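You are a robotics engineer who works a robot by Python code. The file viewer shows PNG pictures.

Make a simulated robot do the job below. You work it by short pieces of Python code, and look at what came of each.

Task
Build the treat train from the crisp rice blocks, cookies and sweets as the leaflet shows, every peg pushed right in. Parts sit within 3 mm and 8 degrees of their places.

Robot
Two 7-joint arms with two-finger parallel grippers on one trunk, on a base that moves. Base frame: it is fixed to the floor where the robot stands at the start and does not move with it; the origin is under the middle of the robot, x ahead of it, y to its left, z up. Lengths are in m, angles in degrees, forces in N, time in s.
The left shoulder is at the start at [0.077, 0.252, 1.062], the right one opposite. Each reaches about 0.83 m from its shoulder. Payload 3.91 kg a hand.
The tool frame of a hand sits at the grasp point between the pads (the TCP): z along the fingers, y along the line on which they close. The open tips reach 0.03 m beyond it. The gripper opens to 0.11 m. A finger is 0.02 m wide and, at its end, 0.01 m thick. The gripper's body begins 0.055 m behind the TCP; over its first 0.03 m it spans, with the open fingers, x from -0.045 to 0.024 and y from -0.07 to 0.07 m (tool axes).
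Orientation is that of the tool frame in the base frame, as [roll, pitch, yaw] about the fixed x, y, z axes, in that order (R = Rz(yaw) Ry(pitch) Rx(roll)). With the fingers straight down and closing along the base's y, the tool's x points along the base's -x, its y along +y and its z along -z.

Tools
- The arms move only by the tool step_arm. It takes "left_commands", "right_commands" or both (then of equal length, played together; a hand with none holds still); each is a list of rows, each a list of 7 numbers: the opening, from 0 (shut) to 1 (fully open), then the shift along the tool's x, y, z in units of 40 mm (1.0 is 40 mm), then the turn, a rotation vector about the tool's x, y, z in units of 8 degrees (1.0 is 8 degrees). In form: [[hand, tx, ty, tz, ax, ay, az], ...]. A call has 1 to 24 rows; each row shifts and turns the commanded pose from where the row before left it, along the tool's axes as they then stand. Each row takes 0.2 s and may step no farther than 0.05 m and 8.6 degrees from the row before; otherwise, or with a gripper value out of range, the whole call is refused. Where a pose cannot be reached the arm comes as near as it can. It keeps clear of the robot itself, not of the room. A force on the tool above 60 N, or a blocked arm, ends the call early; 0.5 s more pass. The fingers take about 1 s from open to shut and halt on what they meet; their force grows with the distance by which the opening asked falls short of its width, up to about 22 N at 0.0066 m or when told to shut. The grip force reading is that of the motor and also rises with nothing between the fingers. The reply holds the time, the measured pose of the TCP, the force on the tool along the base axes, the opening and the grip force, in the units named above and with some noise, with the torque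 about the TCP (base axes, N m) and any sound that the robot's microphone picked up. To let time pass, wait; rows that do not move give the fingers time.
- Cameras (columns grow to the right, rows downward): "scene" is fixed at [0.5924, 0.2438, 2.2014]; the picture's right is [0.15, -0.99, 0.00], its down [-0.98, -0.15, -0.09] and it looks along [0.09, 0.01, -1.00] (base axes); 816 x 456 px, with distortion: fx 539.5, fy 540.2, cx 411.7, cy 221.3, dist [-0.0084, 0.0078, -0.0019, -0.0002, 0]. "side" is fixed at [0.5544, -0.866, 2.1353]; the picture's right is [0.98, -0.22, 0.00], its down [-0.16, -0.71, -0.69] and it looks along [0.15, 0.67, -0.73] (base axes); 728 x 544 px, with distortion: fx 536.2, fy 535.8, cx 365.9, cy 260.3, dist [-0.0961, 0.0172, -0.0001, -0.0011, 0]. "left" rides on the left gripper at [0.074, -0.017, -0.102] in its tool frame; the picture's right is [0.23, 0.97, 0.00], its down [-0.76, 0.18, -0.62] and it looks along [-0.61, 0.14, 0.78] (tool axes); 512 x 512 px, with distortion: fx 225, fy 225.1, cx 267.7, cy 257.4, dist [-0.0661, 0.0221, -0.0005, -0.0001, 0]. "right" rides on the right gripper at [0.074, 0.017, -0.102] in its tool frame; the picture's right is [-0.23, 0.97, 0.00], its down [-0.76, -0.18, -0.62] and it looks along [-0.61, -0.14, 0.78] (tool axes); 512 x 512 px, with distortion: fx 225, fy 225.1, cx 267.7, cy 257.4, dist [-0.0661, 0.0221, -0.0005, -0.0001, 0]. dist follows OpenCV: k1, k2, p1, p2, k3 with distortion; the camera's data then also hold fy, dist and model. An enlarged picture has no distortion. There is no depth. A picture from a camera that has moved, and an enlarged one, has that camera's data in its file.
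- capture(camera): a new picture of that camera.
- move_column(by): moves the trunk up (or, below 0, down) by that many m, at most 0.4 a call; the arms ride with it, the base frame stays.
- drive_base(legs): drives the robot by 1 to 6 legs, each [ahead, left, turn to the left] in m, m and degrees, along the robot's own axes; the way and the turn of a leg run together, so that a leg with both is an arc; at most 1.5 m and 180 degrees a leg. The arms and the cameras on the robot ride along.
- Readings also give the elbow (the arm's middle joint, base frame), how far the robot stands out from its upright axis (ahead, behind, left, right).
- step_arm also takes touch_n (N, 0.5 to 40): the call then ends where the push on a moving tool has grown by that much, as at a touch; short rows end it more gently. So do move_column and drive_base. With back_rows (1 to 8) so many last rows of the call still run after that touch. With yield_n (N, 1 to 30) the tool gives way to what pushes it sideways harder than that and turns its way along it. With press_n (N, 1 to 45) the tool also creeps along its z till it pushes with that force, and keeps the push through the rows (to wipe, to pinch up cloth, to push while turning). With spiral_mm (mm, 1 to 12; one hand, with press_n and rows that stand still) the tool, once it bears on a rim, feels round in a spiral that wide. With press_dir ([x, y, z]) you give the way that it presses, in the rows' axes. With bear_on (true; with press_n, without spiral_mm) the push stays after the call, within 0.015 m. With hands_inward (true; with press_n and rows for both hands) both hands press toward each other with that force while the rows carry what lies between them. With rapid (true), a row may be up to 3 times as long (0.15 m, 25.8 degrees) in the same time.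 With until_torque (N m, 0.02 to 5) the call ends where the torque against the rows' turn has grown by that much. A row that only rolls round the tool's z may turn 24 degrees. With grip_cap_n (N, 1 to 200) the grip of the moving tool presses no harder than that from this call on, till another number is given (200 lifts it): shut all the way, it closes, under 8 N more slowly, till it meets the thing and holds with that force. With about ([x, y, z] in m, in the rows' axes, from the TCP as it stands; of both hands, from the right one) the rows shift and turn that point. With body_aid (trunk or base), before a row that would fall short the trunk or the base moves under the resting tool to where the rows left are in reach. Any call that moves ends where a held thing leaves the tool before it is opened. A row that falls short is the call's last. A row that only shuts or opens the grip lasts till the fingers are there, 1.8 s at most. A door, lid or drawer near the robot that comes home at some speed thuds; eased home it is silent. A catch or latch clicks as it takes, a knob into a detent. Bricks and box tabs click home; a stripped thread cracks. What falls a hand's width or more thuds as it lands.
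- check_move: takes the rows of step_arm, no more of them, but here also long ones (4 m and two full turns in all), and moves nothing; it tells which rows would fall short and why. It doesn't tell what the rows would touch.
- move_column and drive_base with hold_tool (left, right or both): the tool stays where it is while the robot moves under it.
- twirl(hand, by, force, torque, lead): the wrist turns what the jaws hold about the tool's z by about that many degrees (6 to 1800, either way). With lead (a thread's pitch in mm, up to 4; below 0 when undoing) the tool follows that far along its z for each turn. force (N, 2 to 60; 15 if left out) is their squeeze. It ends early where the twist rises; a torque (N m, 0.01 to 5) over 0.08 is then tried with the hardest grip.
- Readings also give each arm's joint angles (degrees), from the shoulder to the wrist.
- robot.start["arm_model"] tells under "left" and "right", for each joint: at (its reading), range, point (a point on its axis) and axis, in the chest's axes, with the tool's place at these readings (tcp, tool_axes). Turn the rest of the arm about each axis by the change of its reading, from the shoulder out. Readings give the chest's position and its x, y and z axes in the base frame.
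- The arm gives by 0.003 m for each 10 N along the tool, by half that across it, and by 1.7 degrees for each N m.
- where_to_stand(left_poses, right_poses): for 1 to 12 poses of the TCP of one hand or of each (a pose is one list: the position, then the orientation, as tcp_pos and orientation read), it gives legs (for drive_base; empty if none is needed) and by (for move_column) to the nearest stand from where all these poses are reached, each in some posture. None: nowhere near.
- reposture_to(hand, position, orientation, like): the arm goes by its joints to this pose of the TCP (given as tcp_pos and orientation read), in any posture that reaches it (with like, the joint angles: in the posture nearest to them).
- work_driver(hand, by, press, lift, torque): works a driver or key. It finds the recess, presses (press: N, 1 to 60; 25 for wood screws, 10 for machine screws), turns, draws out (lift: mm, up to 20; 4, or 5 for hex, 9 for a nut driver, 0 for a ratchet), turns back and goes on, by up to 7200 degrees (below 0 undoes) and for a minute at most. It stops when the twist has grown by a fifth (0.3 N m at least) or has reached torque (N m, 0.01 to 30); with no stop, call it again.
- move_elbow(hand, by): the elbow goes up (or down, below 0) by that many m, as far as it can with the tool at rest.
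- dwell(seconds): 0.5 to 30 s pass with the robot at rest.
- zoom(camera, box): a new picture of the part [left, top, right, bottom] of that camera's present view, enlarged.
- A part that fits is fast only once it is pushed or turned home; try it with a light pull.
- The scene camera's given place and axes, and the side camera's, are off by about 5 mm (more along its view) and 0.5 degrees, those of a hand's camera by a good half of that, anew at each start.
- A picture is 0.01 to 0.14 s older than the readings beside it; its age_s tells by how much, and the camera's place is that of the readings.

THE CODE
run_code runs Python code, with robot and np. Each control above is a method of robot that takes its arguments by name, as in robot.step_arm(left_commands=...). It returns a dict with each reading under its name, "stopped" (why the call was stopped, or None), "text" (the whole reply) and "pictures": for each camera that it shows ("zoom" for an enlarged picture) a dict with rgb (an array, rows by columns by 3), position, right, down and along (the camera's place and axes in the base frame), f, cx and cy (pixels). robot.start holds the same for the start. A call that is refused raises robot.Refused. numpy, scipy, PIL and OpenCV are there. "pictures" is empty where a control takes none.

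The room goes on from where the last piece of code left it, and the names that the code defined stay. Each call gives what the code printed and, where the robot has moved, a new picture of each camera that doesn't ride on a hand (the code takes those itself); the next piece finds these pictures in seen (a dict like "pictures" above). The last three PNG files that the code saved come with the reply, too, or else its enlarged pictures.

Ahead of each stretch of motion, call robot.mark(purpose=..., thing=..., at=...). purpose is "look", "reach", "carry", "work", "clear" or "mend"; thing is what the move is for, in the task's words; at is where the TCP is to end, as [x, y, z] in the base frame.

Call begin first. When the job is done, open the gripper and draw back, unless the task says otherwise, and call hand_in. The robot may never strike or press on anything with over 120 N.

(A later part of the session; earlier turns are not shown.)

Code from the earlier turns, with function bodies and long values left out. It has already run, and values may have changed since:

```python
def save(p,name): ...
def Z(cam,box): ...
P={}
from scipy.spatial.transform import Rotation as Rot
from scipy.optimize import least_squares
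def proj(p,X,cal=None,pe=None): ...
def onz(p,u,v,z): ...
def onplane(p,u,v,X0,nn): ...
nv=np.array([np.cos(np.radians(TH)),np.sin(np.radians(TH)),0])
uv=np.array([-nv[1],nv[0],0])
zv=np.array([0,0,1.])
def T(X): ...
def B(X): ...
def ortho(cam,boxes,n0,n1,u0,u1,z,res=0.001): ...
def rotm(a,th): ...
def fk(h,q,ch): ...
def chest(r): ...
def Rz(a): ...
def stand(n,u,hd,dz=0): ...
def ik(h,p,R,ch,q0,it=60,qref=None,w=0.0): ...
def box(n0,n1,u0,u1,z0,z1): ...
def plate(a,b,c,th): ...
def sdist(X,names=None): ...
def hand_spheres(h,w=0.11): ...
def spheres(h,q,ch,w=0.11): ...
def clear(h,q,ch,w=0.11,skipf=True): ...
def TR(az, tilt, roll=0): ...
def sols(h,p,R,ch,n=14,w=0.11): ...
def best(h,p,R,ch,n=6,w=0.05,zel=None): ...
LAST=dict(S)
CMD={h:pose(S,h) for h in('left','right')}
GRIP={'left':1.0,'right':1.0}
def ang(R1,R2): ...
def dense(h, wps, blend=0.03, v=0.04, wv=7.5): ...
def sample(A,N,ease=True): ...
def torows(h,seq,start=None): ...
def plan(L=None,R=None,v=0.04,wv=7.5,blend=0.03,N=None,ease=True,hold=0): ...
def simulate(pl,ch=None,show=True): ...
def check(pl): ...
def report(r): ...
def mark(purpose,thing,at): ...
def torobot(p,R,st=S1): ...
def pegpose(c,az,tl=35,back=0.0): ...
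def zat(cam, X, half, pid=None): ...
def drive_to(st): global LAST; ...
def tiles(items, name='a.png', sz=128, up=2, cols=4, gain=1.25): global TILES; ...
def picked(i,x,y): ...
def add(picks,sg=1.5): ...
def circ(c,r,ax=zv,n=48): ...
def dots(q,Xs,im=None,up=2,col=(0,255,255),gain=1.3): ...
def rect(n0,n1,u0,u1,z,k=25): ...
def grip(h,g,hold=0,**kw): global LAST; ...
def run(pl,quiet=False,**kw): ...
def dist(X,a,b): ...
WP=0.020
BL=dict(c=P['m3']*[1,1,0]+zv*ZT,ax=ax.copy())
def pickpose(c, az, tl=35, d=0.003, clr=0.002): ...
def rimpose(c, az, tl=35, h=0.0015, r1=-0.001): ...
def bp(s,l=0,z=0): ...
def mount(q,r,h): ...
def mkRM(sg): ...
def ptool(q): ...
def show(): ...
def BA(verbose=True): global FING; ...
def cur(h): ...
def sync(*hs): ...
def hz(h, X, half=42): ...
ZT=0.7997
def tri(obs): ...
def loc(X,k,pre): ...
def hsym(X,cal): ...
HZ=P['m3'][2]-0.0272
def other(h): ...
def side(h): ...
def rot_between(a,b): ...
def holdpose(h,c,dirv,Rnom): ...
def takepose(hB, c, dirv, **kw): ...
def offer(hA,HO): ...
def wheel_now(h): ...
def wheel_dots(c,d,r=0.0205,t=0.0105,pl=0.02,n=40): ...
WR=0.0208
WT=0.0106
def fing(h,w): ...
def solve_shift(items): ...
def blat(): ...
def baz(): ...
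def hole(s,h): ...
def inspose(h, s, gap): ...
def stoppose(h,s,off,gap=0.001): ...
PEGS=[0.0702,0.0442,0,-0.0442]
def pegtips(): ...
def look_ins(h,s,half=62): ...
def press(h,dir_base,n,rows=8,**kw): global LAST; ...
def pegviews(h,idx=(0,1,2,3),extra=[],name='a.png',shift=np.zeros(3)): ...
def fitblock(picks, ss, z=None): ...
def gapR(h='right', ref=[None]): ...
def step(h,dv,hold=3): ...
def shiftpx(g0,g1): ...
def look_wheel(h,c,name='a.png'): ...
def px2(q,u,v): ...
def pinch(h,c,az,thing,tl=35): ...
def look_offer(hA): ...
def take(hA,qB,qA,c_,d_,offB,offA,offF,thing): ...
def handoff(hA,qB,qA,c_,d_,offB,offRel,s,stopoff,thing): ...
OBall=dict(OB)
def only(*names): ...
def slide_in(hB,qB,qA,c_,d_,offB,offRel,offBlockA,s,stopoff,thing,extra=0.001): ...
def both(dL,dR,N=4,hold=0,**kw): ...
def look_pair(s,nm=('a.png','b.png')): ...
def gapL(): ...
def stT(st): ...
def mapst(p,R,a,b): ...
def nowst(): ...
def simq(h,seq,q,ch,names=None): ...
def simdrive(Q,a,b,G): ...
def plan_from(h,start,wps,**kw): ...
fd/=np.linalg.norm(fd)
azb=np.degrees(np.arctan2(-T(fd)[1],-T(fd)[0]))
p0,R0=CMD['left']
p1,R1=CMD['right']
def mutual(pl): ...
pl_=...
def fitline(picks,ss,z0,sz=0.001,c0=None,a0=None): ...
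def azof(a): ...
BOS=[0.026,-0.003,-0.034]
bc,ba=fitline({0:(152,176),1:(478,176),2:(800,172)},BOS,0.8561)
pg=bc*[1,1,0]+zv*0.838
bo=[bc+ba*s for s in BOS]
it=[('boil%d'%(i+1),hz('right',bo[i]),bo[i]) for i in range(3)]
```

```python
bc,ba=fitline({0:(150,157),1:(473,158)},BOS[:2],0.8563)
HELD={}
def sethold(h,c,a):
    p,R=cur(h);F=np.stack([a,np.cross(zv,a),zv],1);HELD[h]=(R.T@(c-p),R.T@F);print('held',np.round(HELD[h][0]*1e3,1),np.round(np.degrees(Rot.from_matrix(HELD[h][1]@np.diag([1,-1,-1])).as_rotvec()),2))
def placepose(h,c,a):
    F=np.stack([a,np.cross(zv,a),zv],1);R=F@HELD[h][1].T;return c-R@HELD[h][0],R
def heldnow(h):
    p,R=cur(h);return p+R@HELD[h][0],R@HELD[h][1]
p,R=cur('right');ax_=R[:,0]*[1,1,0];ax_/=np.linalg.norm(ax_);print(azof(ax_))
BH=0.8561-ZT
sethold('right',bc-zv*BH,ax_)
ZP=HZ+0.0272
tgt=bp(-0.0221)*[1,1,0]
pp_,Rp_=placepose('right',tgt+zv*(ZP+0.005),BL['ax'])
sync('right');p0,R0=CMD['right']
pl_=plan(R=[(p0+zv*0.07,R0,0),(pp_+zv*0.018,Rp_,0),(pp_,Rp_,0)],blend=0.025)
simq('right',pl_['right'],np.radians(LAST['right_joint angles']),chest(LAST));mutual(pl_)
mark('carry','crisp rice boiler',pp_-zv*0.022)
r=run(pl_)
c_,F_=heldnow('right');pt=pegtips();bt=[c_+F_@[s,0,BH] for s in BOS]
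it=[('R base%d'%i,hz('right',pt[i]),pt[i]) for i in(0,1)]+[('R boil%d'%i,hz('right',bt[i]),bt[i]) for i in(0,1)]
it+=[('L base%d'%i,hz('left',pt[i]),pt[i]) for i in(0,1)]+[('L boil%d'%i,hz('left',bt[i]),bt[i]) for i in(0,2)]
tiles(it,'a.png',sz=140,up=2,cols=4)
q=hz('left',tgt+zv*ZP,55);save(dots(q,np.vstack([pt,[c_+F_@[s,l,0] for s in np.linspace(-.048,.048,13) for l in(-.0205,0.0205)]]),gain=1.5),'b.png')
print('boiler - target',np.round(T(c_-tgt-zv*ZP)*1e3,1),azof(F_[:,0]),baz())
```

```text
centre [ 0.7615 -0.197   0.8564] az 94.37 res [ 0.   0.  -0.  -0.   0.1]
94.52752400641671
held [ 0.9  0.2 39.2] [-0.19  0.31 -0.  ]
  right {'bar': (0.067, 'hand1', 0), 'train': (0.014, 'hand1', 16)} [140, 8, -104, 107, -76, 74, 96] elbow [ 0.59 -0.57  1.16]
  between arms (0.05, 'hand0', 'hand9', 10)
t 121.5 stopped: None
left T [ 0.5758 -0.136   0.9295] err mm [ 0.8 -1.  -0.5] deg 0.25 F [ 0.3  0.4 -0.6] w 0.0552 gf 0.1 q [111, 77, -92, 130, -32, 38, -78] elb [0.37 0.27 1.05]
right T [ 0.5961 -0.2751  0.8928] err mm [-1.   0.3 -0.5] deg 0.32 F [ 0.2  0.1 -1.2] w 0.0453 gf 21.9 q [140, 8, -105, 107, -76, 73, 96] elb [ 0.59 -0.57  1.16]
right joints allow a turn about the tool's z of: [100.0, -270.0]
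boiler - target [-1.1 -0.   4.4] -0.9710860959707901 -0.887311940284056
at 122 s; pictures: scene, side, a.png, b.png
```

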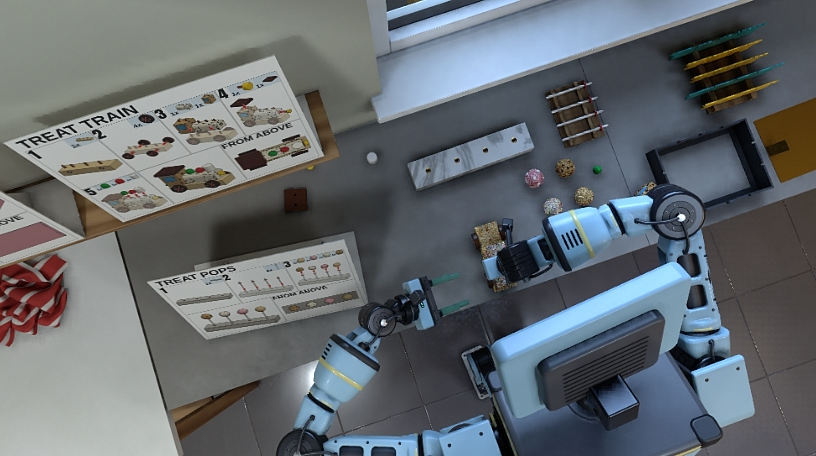

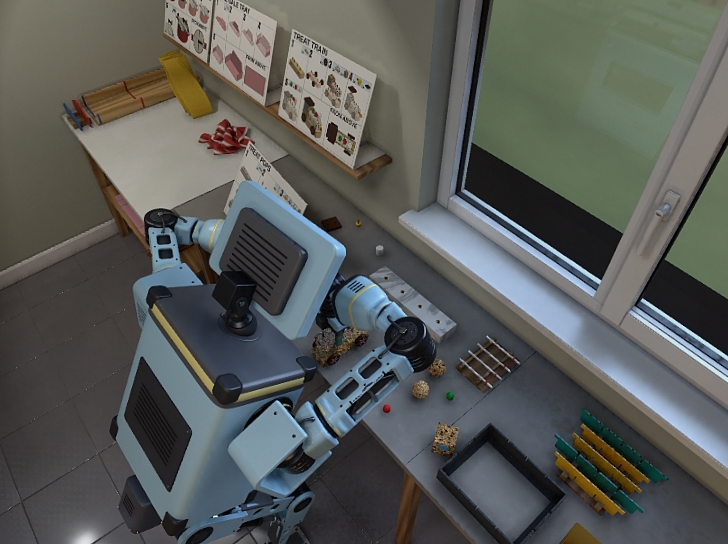

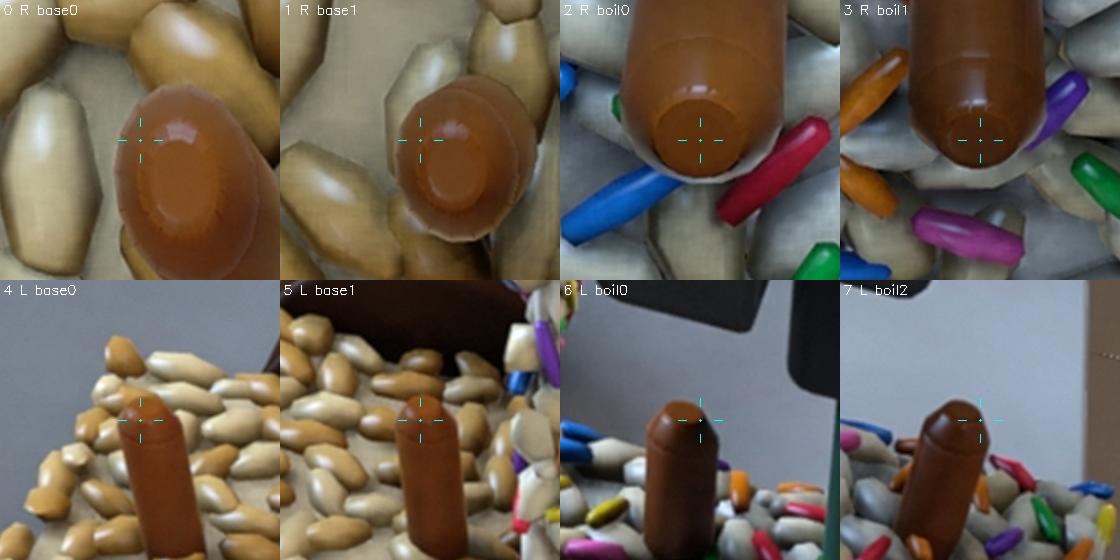

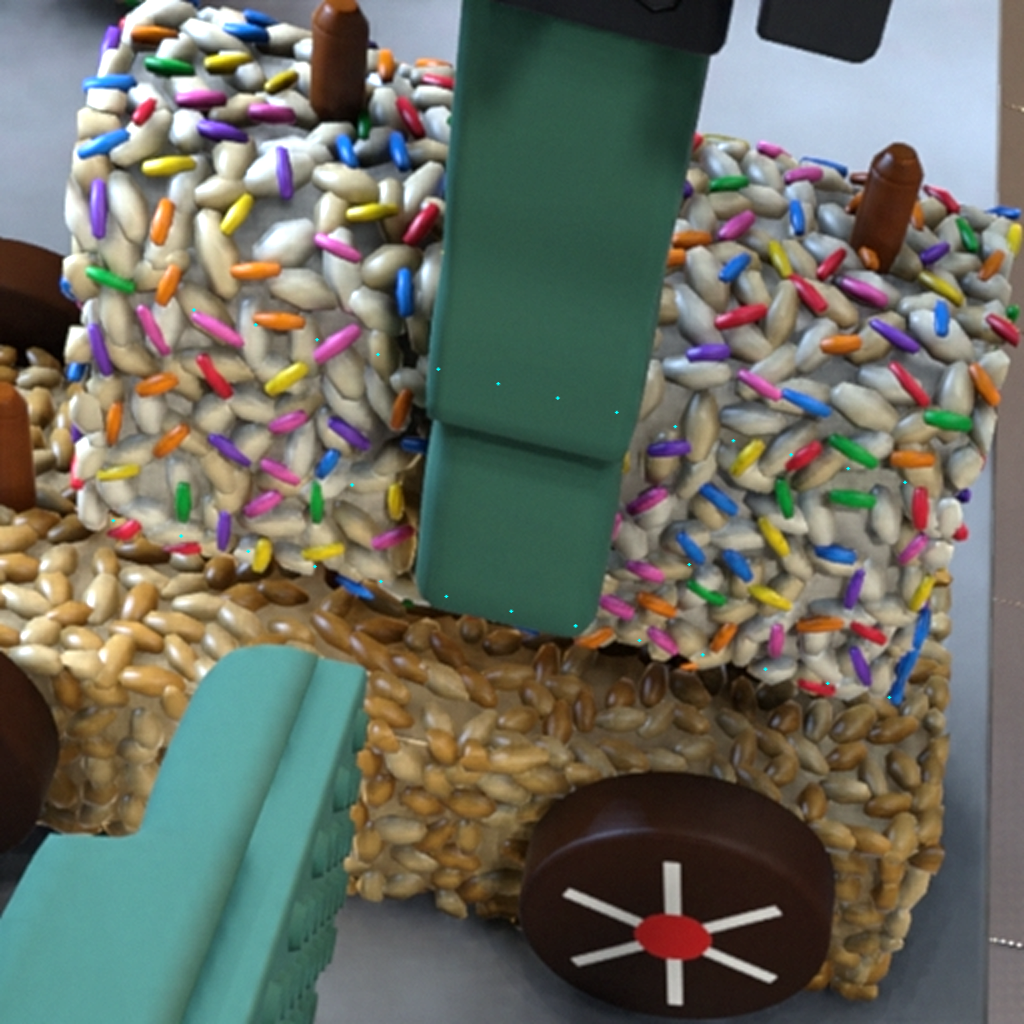

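```python
cbR,abR=fitline({0:(185,185),1:(455,173)},PEGS[:2],ZP)
cbL,abL=fitline({4:(143,408),5:(421,406)},PEGS[:2],ZP,0.0007)
kL,aL=fitline({6:(682,409),7:(956,410)},[BOS[0],BOS[2]],c_[2]+BH,0.0007)
for nm,cb_,ab_,k in(('R',cbR,abR,c_),('L',cbL,abL,kL)):
    for a_ in(ab_,BL['ax']):
        m=cb_+ab_*0.0572;tg=m-a_*(0.0572+0.0221);print(nm,np.round(T(k-tg)[:2]*1e3,2))
it=[('p%d'%i,zat('scene',pt[i],36),pt[i]) for i in(0,1)];tiles(it,'a.png',sz=64,up=4,cols=2)
```

```text
centre [ 0.6182 -0.2768  0.8488] az -1.15 res [-0.  -0.1  0.   0.1 -0.2]
centre [ 0.6202 -0.2782  0.849 ] az -0.52 res [-0.3 -0.1  0.3  0.1 -0.1]
centre [ 0.5987 -0.2774  0.9093] az -0.86 res [-0.4 -0.2  0.5  0.  -0.8]
R [0.51 0.87]
R [0.51 1.23]
L [0.59 0.52]
L [0.58 0.02]
at 122 s; pictures: a.png
```

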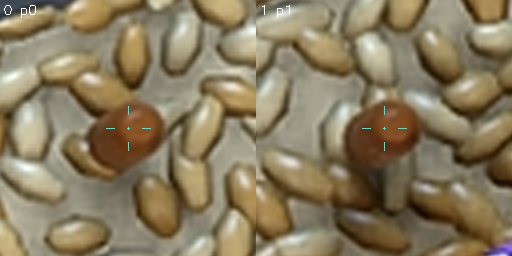

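```python
sync('right');p0,R0=CMD['right'];cor=-B([0.00055,0.0009,0])
Rl=placepose('right',tgt,BL['ax'])[1]
mark('work','crisp rice boiler',p0+cor-zv*0.022)
pl_=plan(R=[(p0+cor-zv*0.002,Rl,0),(p0+cor-zv*0.0245,Rl,0)],v=0.003,blend=0.0,ease=False)
r=run(pl_,touch_n=6)
c_,F_=heldnow('right');print('bottom z',c_[2],'below peg tips',ZP-c_[2])
q=hz('left',tgt+zv*0.84,60);save(dots(q,[tgt+zv*0.84],gain=1.5),'b.png')
```

```text
t 124.0 stopped: stopped in row 9 (right hand): the force on the tool changed by as much as was asked; the commanded pose now lies on the row's line, as far along as the tool got
left T [ 0.5756 -0.1359  0.9296] err mm [ 0.6 -0.9 -0.4] deg 0.21 F [ 1.2 -0.1 -0.8] w 0.0552 gf 0.1 q [111, 77, -92, 130, -32, 38, -78] elb [0.37 0.27 1.05]
right T [ 0.5956 -0.2756  0.8726] err mm [0. 0. 0.] deg 0.00 F [ 1.1  0.8 -0.3] w 0.0453 gf 21.6 q [138, 8, -106, 108, -78, 72, 97] elb [ 0.6  -0.57  1.15]
right joints allow a turn about the tool's z of: [90.0, -270.0]|stopped in row 9 (right hand): the force on the tool changed by as much as was asked; the commanded pose now lies on the row's line, as far along as the tool got
bottom z 0.8336605054238346 below peg tips 0.015413913726773365
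at 124 s; pictures: scene, side, b.png
```

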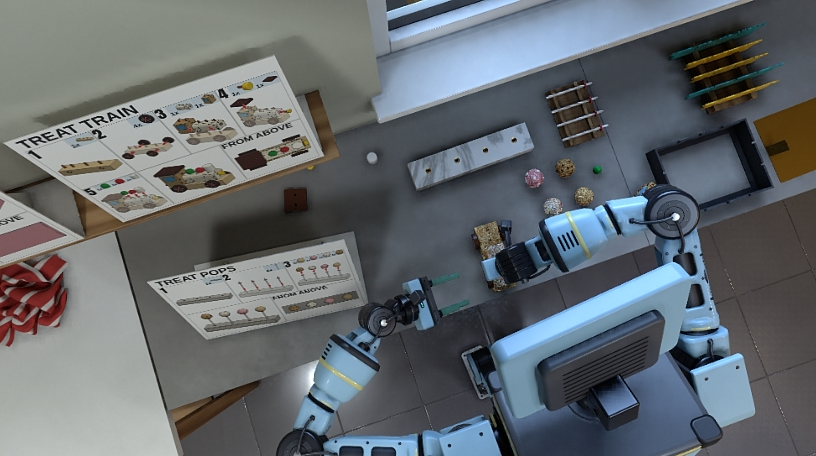

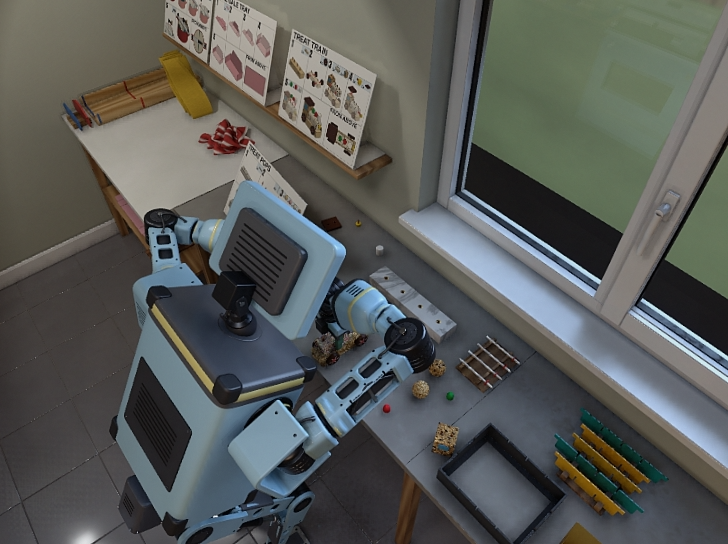

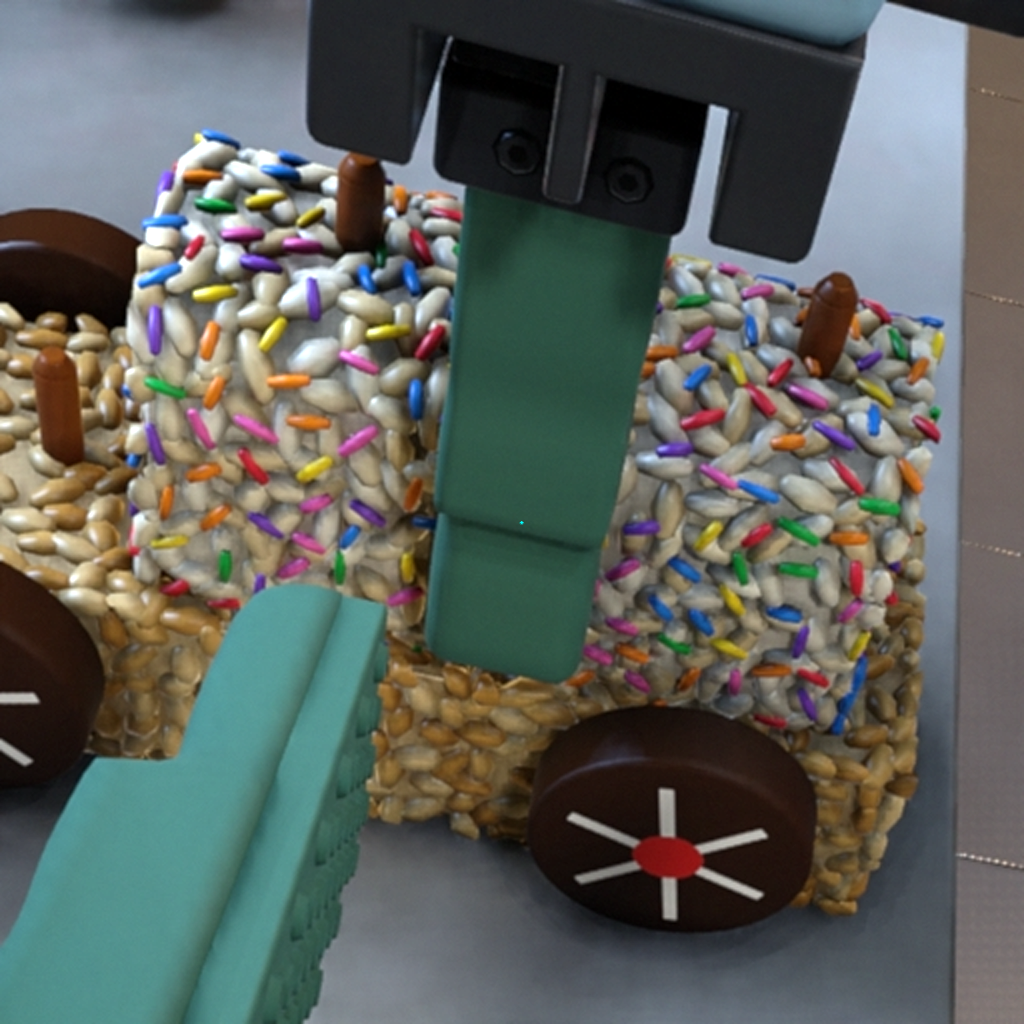

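```python
print(T(cur('right')[0]), T(cur('left')[0]), GRIP)
names=[k for k,v in globals().items() if callable(v) and getattr(v,'__module__',None)==TR.__module__]
print(names)
```

```text
[ 0.59553745 -0.2754513   0.87290072] [ 0.57563559 -0.13617288  0.92992301] {'left': 0.5, 'right': 0.0}
['save', 'ray', 'proj', 'tri', 'onz', 'Z', 'mosaic', 'Rof', 'pose', 'draw', 'tag', 'cam_RT', 'ray2', 'onplane', 'BA', 'T', 'B', 'ortho', 'rotm', 'fk', 'chest', 'Rz', 'stand', 'ik', 'box', 'plate', 'sdist', 'hand_spheres', 'spheres', 'clear', 'TR', 'sols', 'best', 'pegpose', 'ang', 'dense', 'sample', 'torows', 'plan', 'simulate', 'check', 'report', 'run', 'mark', 'torobot', 'zat', 'drive_to', 'tiles', 'picked', 'add', 'circ', 'dots', 'rect', 'grip', '_tri', '_run', 'dist', 'pickpose', 'rimpose', 'bp', 'mount', 'mkRM', 'ptool', 'show', 'cur', 'sync', 'hz', 'loc', 'hsym', 'other', 'side', 'rot_between', 'holdpose', 'takepose', 'offer', 'wheel_now', 'wheel_dots', 'fing', 'solve_shift', 'blat', 'baz', 'hole', 'inspose', 'stoppose', 'pegtips', 'look_ins', 'press', 'pegviews', 'fitblock', 'gapR', 'step', 'shiftpx', 'look_wheel', 'px2', 'pinch', 'look_offer', 'take', 'handoff', 'only', 'slide_in', 'both', 'look_pair', 'gapL', 'stT', 'mapst', 'nowst', 'simq', 'simdrive', 'plan_from', 'mutual', 'fitline', 'azof', 'sethold', 'placepose', 'heldnow']
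at 124 s; pictures: none, as the robot has not moved
```

```python
qa=hz('left',bp(-0.02,0,0.84),90)
qs=zat('side',bp(0,0,0.84),45)
save(qa['rgb'],'a.png');save(qs['rgb'],'b.png')
```

```text
at 124 s; pictures: a.png, b.png
```

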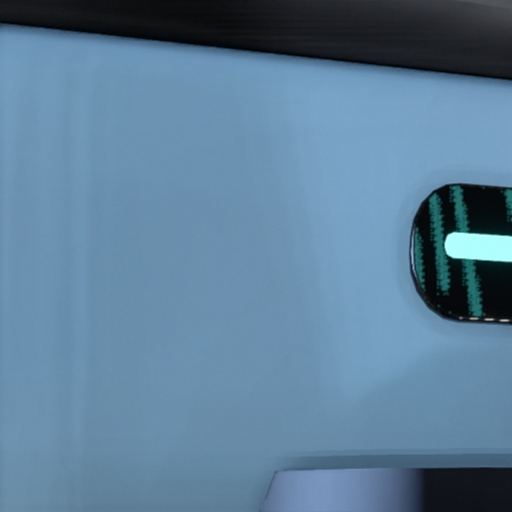

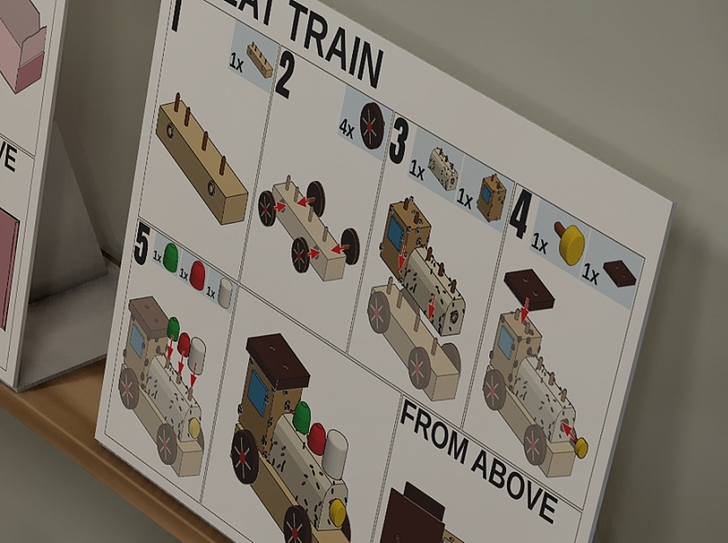

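```python
print(T(BL['c']),BL.keys())
def bz(s,l,z): return bp(s,l)*[1,1,0]+zv*z
qa=hz('left',bz(-0.02,0,0.84),90)
qs=zat('side',bz(0,0,0.84),45)
qt=zat('scene',bz(0,0,0.84),40)
save(qa['rgb'],'a.png');save(qs['rgb'],'b.png');save(qt['rgb'],'c.png')
```

```text
[ 0.61985792 -0.27582489  0.7997    ] dict_keys(['c', 'ax'])
at 124 s; pictures: a.png, b.png, c.png
```

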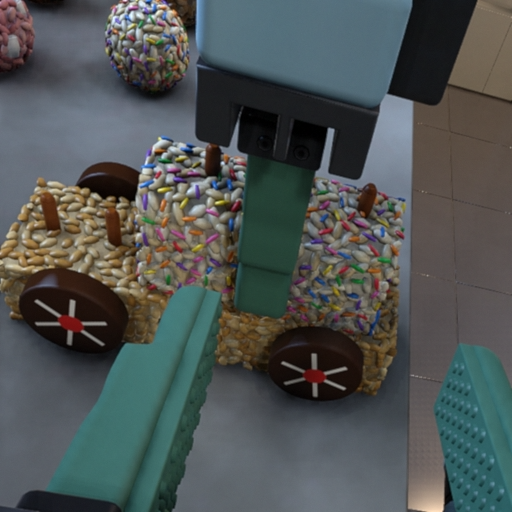

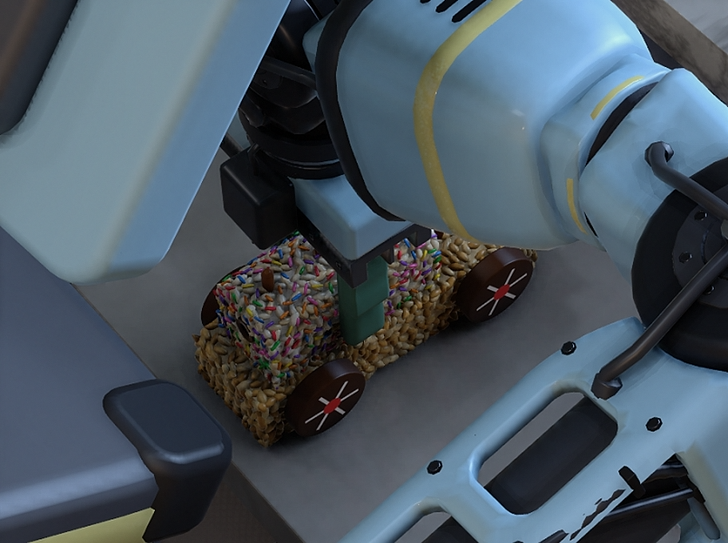

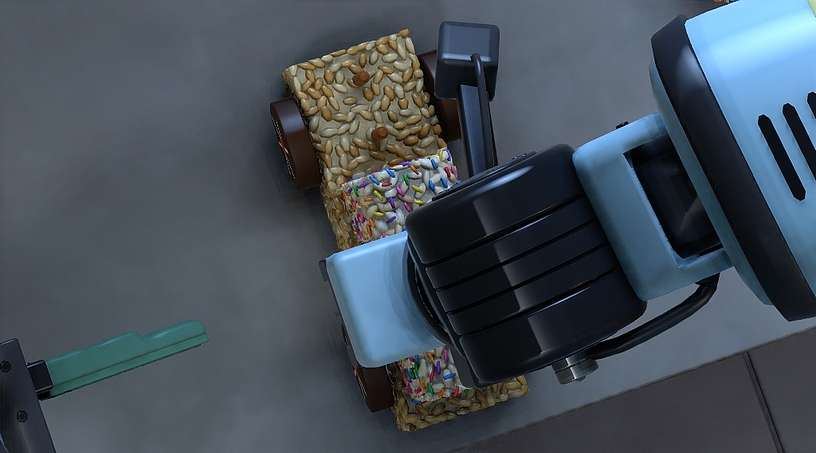

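```python
print(WR,WT,WP)
sync('right');p0=CMD['right'][0].copy()
mark('work','boiler block',p0-zv*0.001)
r=press('right',-zv,12,rows=8)
qa2=hz('left',bz(-0.02,0,0.84),90);save(qa2['rgb'],'a.png')
```

```text
0.0208 0.0106 0.02
t 125.7 stopped: None
left T [ 0.5752 -0.1361  0.9298] err mm [ 0.2 -1.1 -0.2] deg 0.24 F [-0.3 -1.  -0.4] w 0.0552 gf 0.0 q [111, 77, -92, 130, -32, 38, -78] elb [0.37 0.27 1.05]
right T [ 0.5957 -0.2755  0.8725] err mm [ 0.1 -0.1 -0.3] deg 0.09 F [ 0.6 -2.9 12.9] w 0.0453 gf 22.2 q [138, 8, -106, 108, -78, 72, 97] elb [ 0.6  -0.57  1.15]
right joints allow a turn about the tool's z of: [90.0, -270.0]
moved mm [ 0.   0.1 -0.1]
at 126 s; pictures: scene, side, a.png
```

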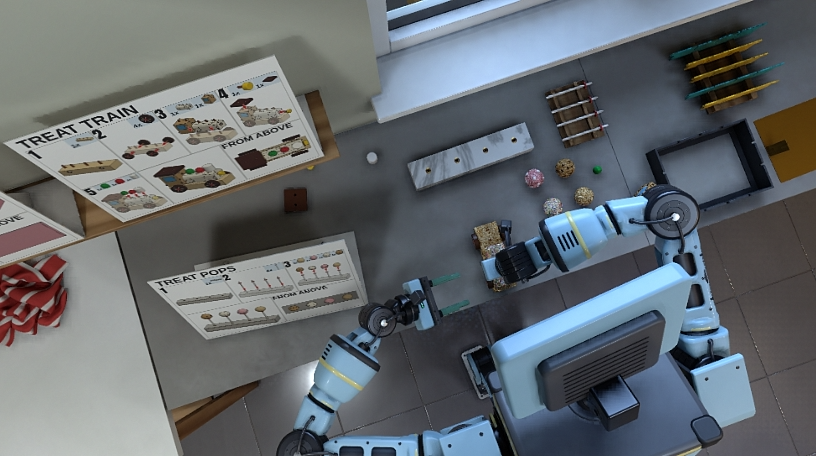

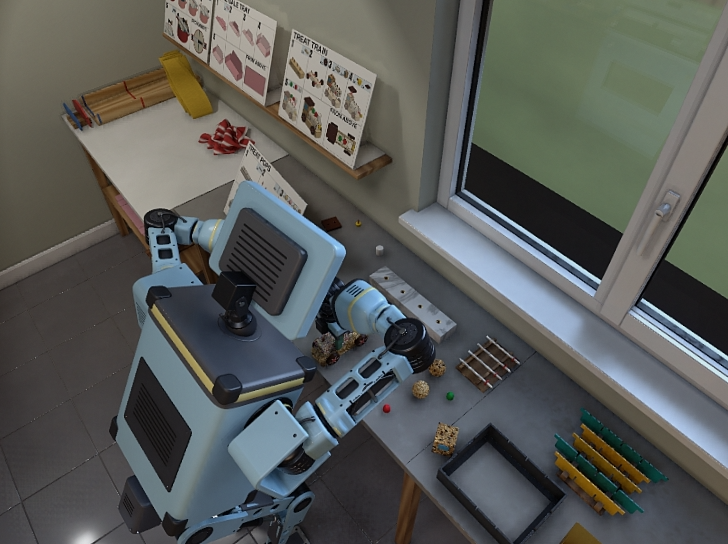

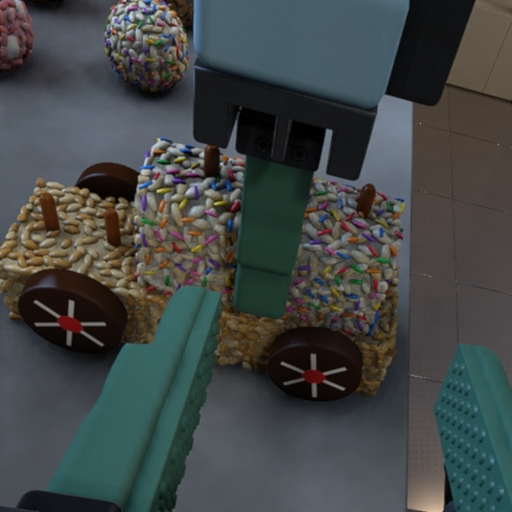

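```python
cabc=(P['cabp1']+P['cabp2'])/2;print(T(cabc),T(P['cabp1']),T(P['cabp2']))
q1=zat('side',cabc-zv*0.03,36);save(q1['rgb'],'a.png')
q2=Z('scene',[160,80,320,170]);save(q2['rgb'],'b.png')
q3=Z('scene',[150,125,310,215]);save(q3['rgb'],'c.png')
```

```text
[ 0.63277896 -0.69612857  0.87322987] [ 0.62577846 -0.68516199  0.87322517] [ 0.63977946 -0.70709515  0.87323457]
at 126 s; pictures: a.png, b.png, c.png
```

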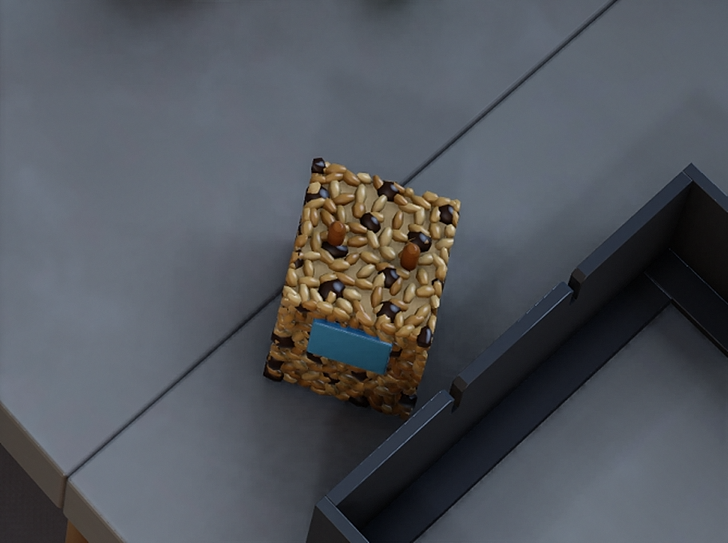

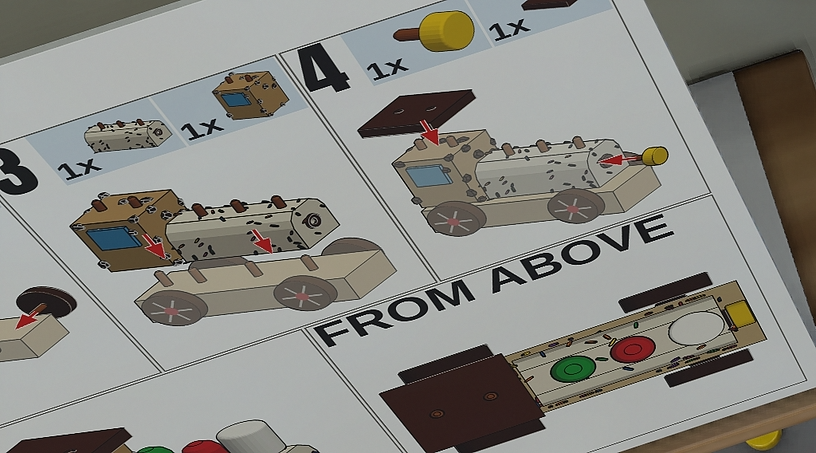

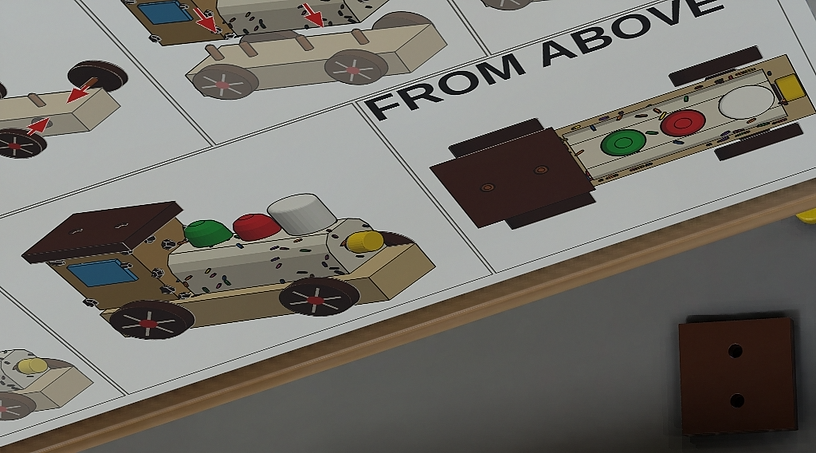

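```python
only()
print({k:(v if not hasattr(v,'shape') else v.round(3)) for k,v in list(OBall.items())[:0]}, list(OBall))
p0,R0=CMD['right']
pc=cabc*[1,1,0]+zv*0.915;Rc=TR(-57,0)
pl=plan_from('right',(p0,R0,0.6),[(p0*[1,1,0]+zv*0.95,R0,0.6),(B([0.625,-0.60,0.955]),TR(-50,0),0.6),(pc,Rc,0.6)],v=0.04,blend=0.03)
print(len(pl));q=simq('right',pl,np.radians(LAST['right_joint angles']),chest(LAST))
print(np.round([T(x[0]) for x in pl],3))
```

```text
{} ['table', 'wall', 'shelf', 'sill', 'trainleaf', 'pops', 'popsback', 'bar', 'balls', 'rack', 'tray', 'marsh', 'lamp', 'cab', 'train']
15
  right {'tray': (0.022, 'hand1', 14), 'cab': (0.011, 'hand1', 14), 'train': (0.007, 'hand1', 0)} [152, 76, -118, 117, -83, 88, 97] elbow [ 0.38 -0.87  1.11]
[[ 0.596 -0.275  0.886]
 [ 0.596 -0.275  0.916]
 [ 0.596 -0.285  0.944]
 [ 0.599 -0.318  0.951]
 [ 0.603 -0.356  0.951]
 [ 0.606 -0.394  0.952]
 [ 0.61  -0.433  0.952]
 [ 0.613 -0.471  0.953]
 [ 0.617 -0.509  0.954]
 [ 0.62  -0.547  0.954]
 [ 0.624 -0.585  0.954]
 [ 0.627 -0.622  0.946]
 [ 0.63  -0.657  0.931]
 [ 0.632 -0.684  0.92 ]
 [ 0.633 -0.696  0.915]]
at 126 s; pictures: none, as the robot has not moved
```

```python
mark('clear','boiler block',CMD['right'][0]+zv*0.004)
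r=robot.step_arm(right_commands=[[0,0,0,-0.0035/0.04,0,0,0]]);LAST=r;report(r)
r=grip('right',0.6)
sync('right');p0,R0=CMD['right'];print(T(p0))
mark('reach','cab block',pc)
pl=plan(R=[(p0*[1,1,0]+zv*0.95,R0,0.6),(B([0.625,-0.60,0.955]),TR(-50,0),0.6),(pc,Rc,0.6)],v=0.04,blend=0.03)
r=run(pl)
qc1=hz('right',cabc-zv*0.02,95);save(dots(qc1,[P['cabp1'],P['cabp2']],gain=1.3),'a.png')
qt=zat('scene',bz(0,0,0.86),40);save(qt['rgb'],'b.png')
qa=hz('left',bz(0.0,0,0.85),90);save(qa['rgb'],'c.png')
```

```text
t 126.1 stopped: None
left T [ 0.5758 -0.1359  0.9295] err mm [ 0.8 -0.9 -0.5] deg 0.25 F [-0.4  0.2  0.2] w 0.0552 gf 0.1 q [111, 77, -92, 130, -32, 38, -78] elb [0.37 0.27 1.05]
right T [ 0.5958 -0.2755  0.8725] err mm [ 0.2 -0.1 -0.3] deg 0.07 F [1.  0.6 4.4] w 0.0453 gf 21.9 q [138, 8, -106, 108, -78, 72, 97] elb [ 0.6  -0.57  1.15]
right joints allow a turn about the tool's z of: [90.0, -270.0]
t 127.1 stopped: None
left T [ 0.5756 -0.1359  0.9297] err mm [ 0.6 -0.9 -0.3] deg 0.24 F [ 0.   0.  -0.3] w 0.0552 gf 0.1 q [111, 77, -92, 130, -32, 38, -78] elb [0.37 0.27 1.05]
right T [ 0.5955 -0.2755  0.8725] err mm [-0.  -0.1 -0.3] deg 0.07 F [0.6 1.3 0.5] w 0.0664 gf 0.0 q [138, 8, -106, 108, -78, 72, 97] elb [ 0.6  -0.57  1.15]
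right joints allow a turn about the tool's z of: [90.0, -270.0]
[ 0.59544339 -0.27541335  0.87280309]
t 130.6 stopped: None
left T [ 0.5756 -0.1359  0.9296] err mm [ 0.6 -0.9 -0.4] deg 0.24 F [ 0.4 -0.2  0.8] w 0.0552 gf 0.0 q [110, 77, -92, 130, -32, 38, -78] elb [0.37 0.27 1.05]
right T [ 0.6315 -0.6986  0.9154] err mm [-1.2 -2.5  0.4] deg 0.23 F [ 0.4 -0.1 -0.4] w 0.0664 gf 0.1 q [146, 77, -111, 117, -84, 90, 97] elb [ 0.38 -0.87  1.1 ]
right joints allow a turn about the tool's z of: [70.0, -270.0]
at 131 s; pictures: scene, side, a.png, b.png, c.png
```

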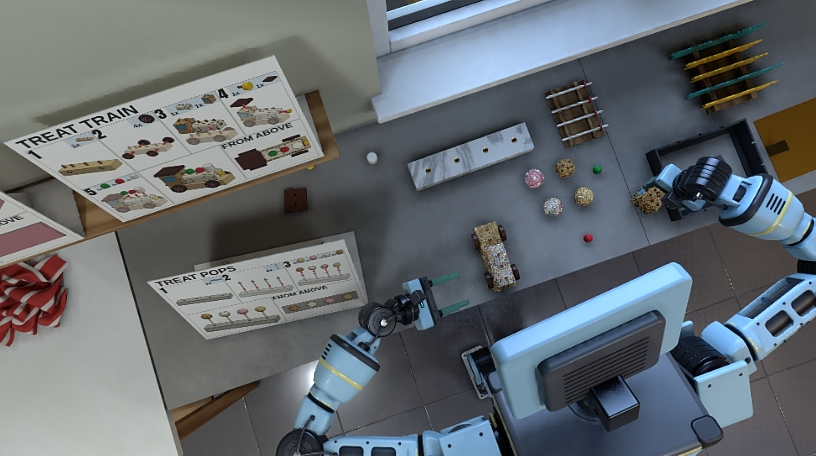

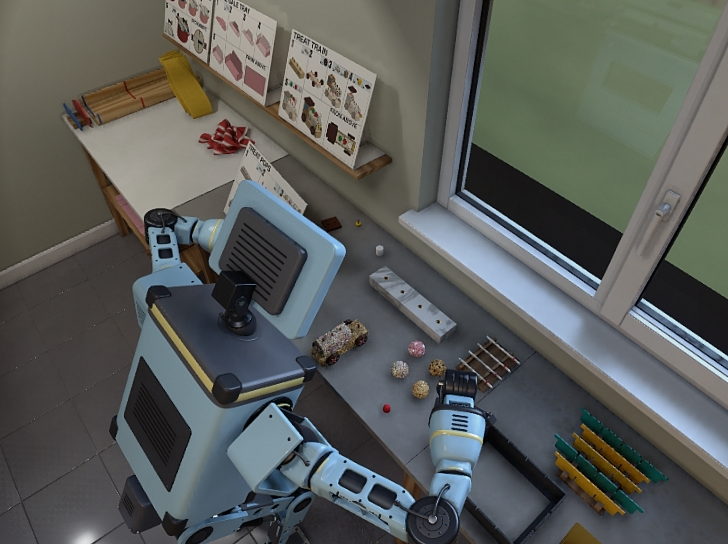

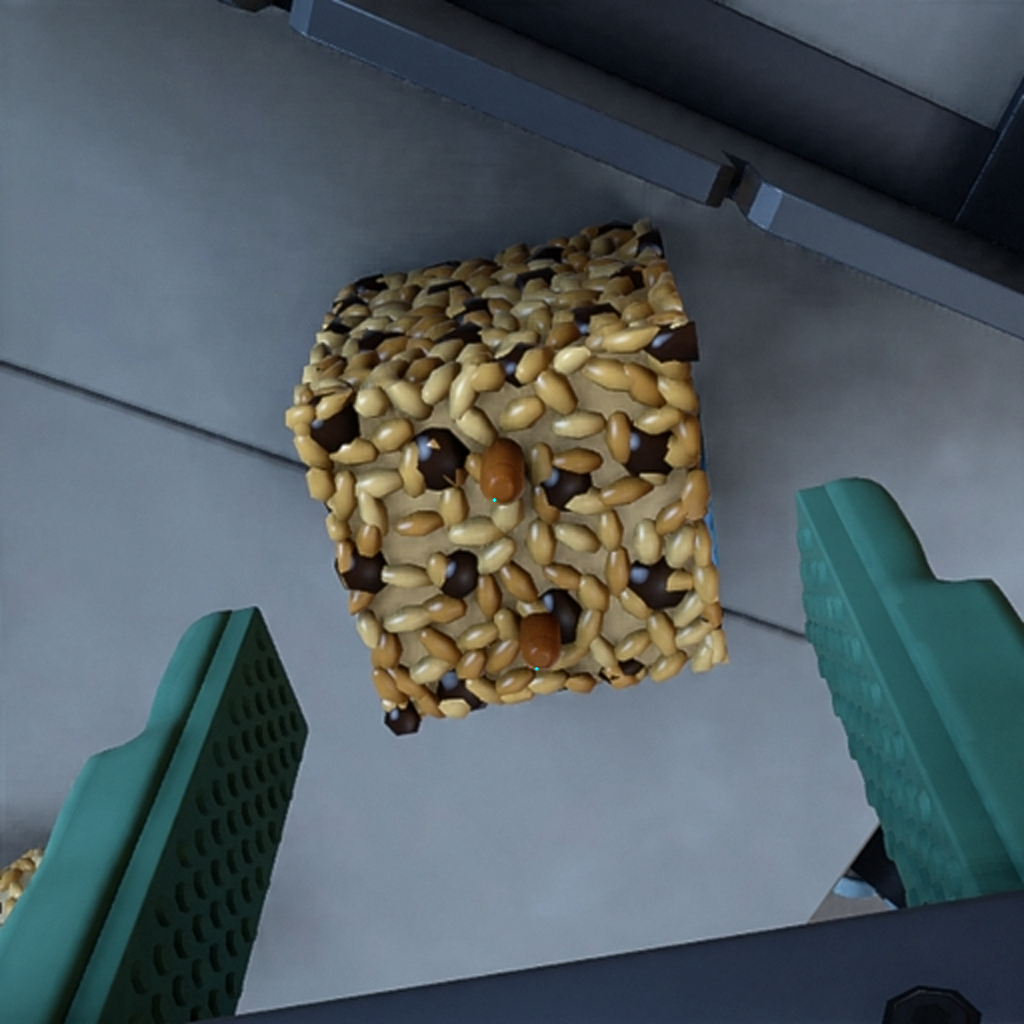

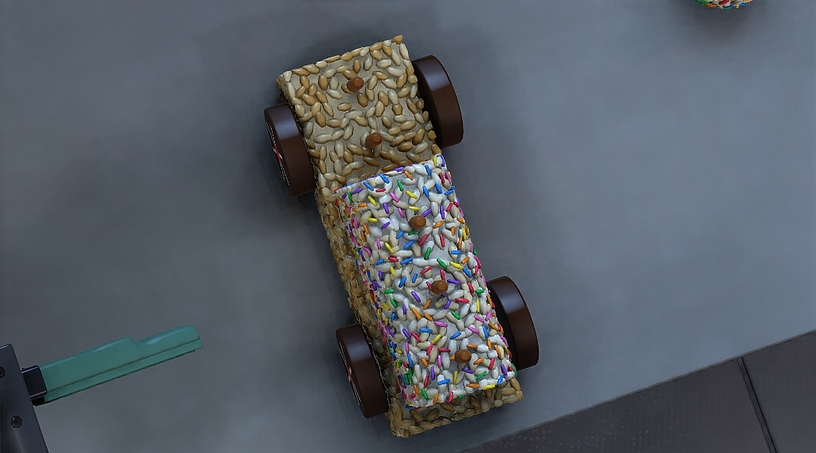

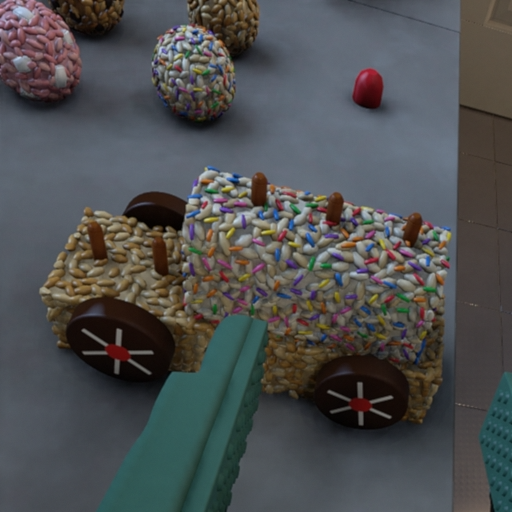

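```python
qsc=zat('scene',cabc-zv*0.02,30)
pt=pegtips()
tiles([('c1',qc1,P['cabp1']),('c2',qc1,P['cabp2']),('side1',q1,P['cabp1']),('side2',q1,P['cabp2']),('L b1',qa,pt[0]),('L b2',qa,pt[1]),('sc b1',qt,pt[0]),('sc b2',qt,pt[1])],sz=64,up=4)
save(qsc['rgb'],'b.png')
```

```text
at 131 s; pictures: a.png, b.png
```

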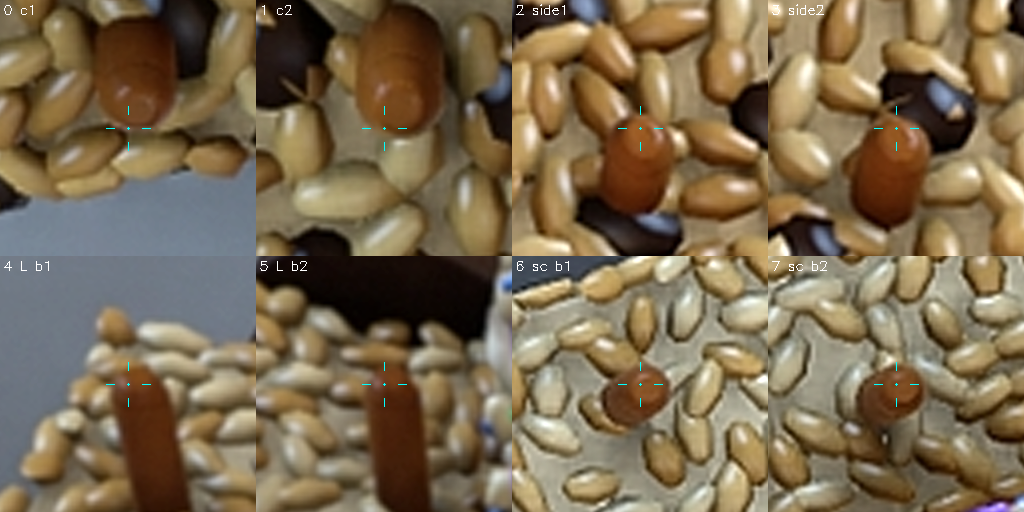

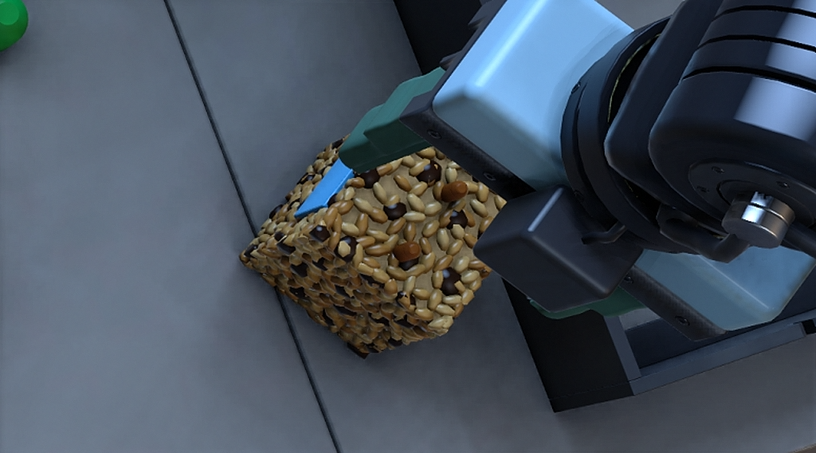

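```python
for a,b in(((0,134,103),(2,645,140)),((1,404,102),(3,901,143))):
    X=tri([picked(*a),picked(*b)]) if True else None
    print(X)
```

```text
(array([ 0.87156566, -0.32051446,  0.87163845]), array([0.0003, 0.0003]))
(array([ 0.89377597, -0.33437887,  0.87278646]), array([0.0004, 0.0004]))
at 131 s; pictures: none, as the robot has not moved
```

```python
cc,ca=fitline({0:(134,103),1:(404,102)},[-0.013,0.013],0.8733,sz=0.003)
cc2,ca2=fitline({0:(134,103),1:(404,102),2:(645,140),3:(901,143)},[-0.013,0.013,-0.013,0.013],0.8733,sz=0.003)
for o in((4,130,366),(5,389,366),(6,650,379),(7,906,382)):
    print(o,np.round(T(onz(*picked(*o),ZP)),4))
print(np.round(T(pt[0]),4),np.round(T(pt[1]),4),ZP)
```

```text
centre [ 0.6324 -0.6976  0.8719] az -59.30 res [ 0.1  0.3 -0.1 -0.3 -0.5]
centre [ 0.6325 -0.6974  0.8721] az -58.91 res [-0.2  1.  -0.9  0.5  0.6  0.6  0.2  1.4 -0.4]
(4, 130, 366) [ 0.6907 -0.2796  0.8491]
(5, 389, 366) [ 0.6643 -0.2793  0.8491]
(6, 650, 379) [ 0.6902 -0.2781  0.8491]
(7, 906, 382) [ 0.6639 -0.2776  0.8491]
[ 0.69   -0.2769  0.8491] [ 0.6641 -0.2765  0.8491] 0.849074419150608
at 131 s; pictures: none, as the robot has not moved
```

```python
for z in(0.82,0.83,0.84,0.85,0.86,0.87):
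    print(z,np.round(T(onz(*px2(qc1,715,205),z)),4),np.round(T(onz(*px2(qc1,1000,326),z)),4),np.round(T(onz(q1,446,391,z)),4),np.round(T(onz(q1,568,283,z)),4))
```

```text
0.82 [ 0.6171 -0.7412  0.82  ] [ 0.566 -0.741  0.82 ] [ 0.6332 -0.7386  0.82  ] [ 0.6955 -0.7394  0.82  ]
0.83 [ 0.6191 -0.7425  0.83  ] [ 0.5706 -0.7423  0.83  ] [ 0.6291 -0.7408  0.83  ] [ 0.6909 -0.7416  0.83  ]
0.84 [ 0.6211 -0.7438  0.84  ] [ 0.5752 -0.7436  0.84  ] [ 0.625 -0.743  0.84 ] [ 0.6863 -0.7438  0.84  ]
0.85 [ 0.6231 -0.7451  0.85  ] [ 0.5798 -0.7449  0.85  ] [ 0.6209 -0.7452  0.85  ] [ 0.6817 -0.746   0.85  ]
0.86 [ 0.6252 -0.7464  0.86  ] [ 0.5844 -0.7462  0.86  ] [ 0.6167 -0.7474  0.86  ] [ 0.6771 -0.7481  0.86  ]
0.87 [ 0.6272 -0.7477  0.87  ] [ 0.5889 -0.7475  0.87  ] [ 0.6126 -0.7495  0.87  ] [ 0.6725 -0.7503  0.87  ]
at 131 s; pictures: none, as the robot has not moved
```

```python
sync('right')
cab_c=cc.copy();cab_a=ca.copy()
pg=cab_c*[1,1,0]+zv*0.864;Rg=TR(azof(cab_a),0)
mark('reach','cab block',pg)
r=run(plan(R=[(pg,Rg,0.6)],v=0.025))
qc2=hz('right',cab_c-zv*0.005,100);save(dots(qc2,[cab_c-cab_a*0.013,cab_c+cab_a*0.013],gain=1.3),'a.png')
```

```text
t 131.8 stopped: None
left T [ 0.5757 -0.136   0.9296] err mm [ 0.7 -1.  -0.4] deg 0.25 F [ 0.2 -0.1 -0.5] w 0.0552 gf 0.1 q [110, 78, -90, 130, -33, 38, -77] elb [0.37 0.27 1.04]
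right T [ 0.6329 -0.6955  0.8646] err mm [0.6 2.1 0.6] deg 0.26 F [-1.   0.3 -0.2] w 0.0664 gf 0.1 q [140, 76, -112, 118, -88, 84, 100] elb [ 0.38 -0.87  1.08]
right joints allow a turn about the tool's z of: [70.0, -270.0]
at 132 s; pictures: scene, side, a.png
```

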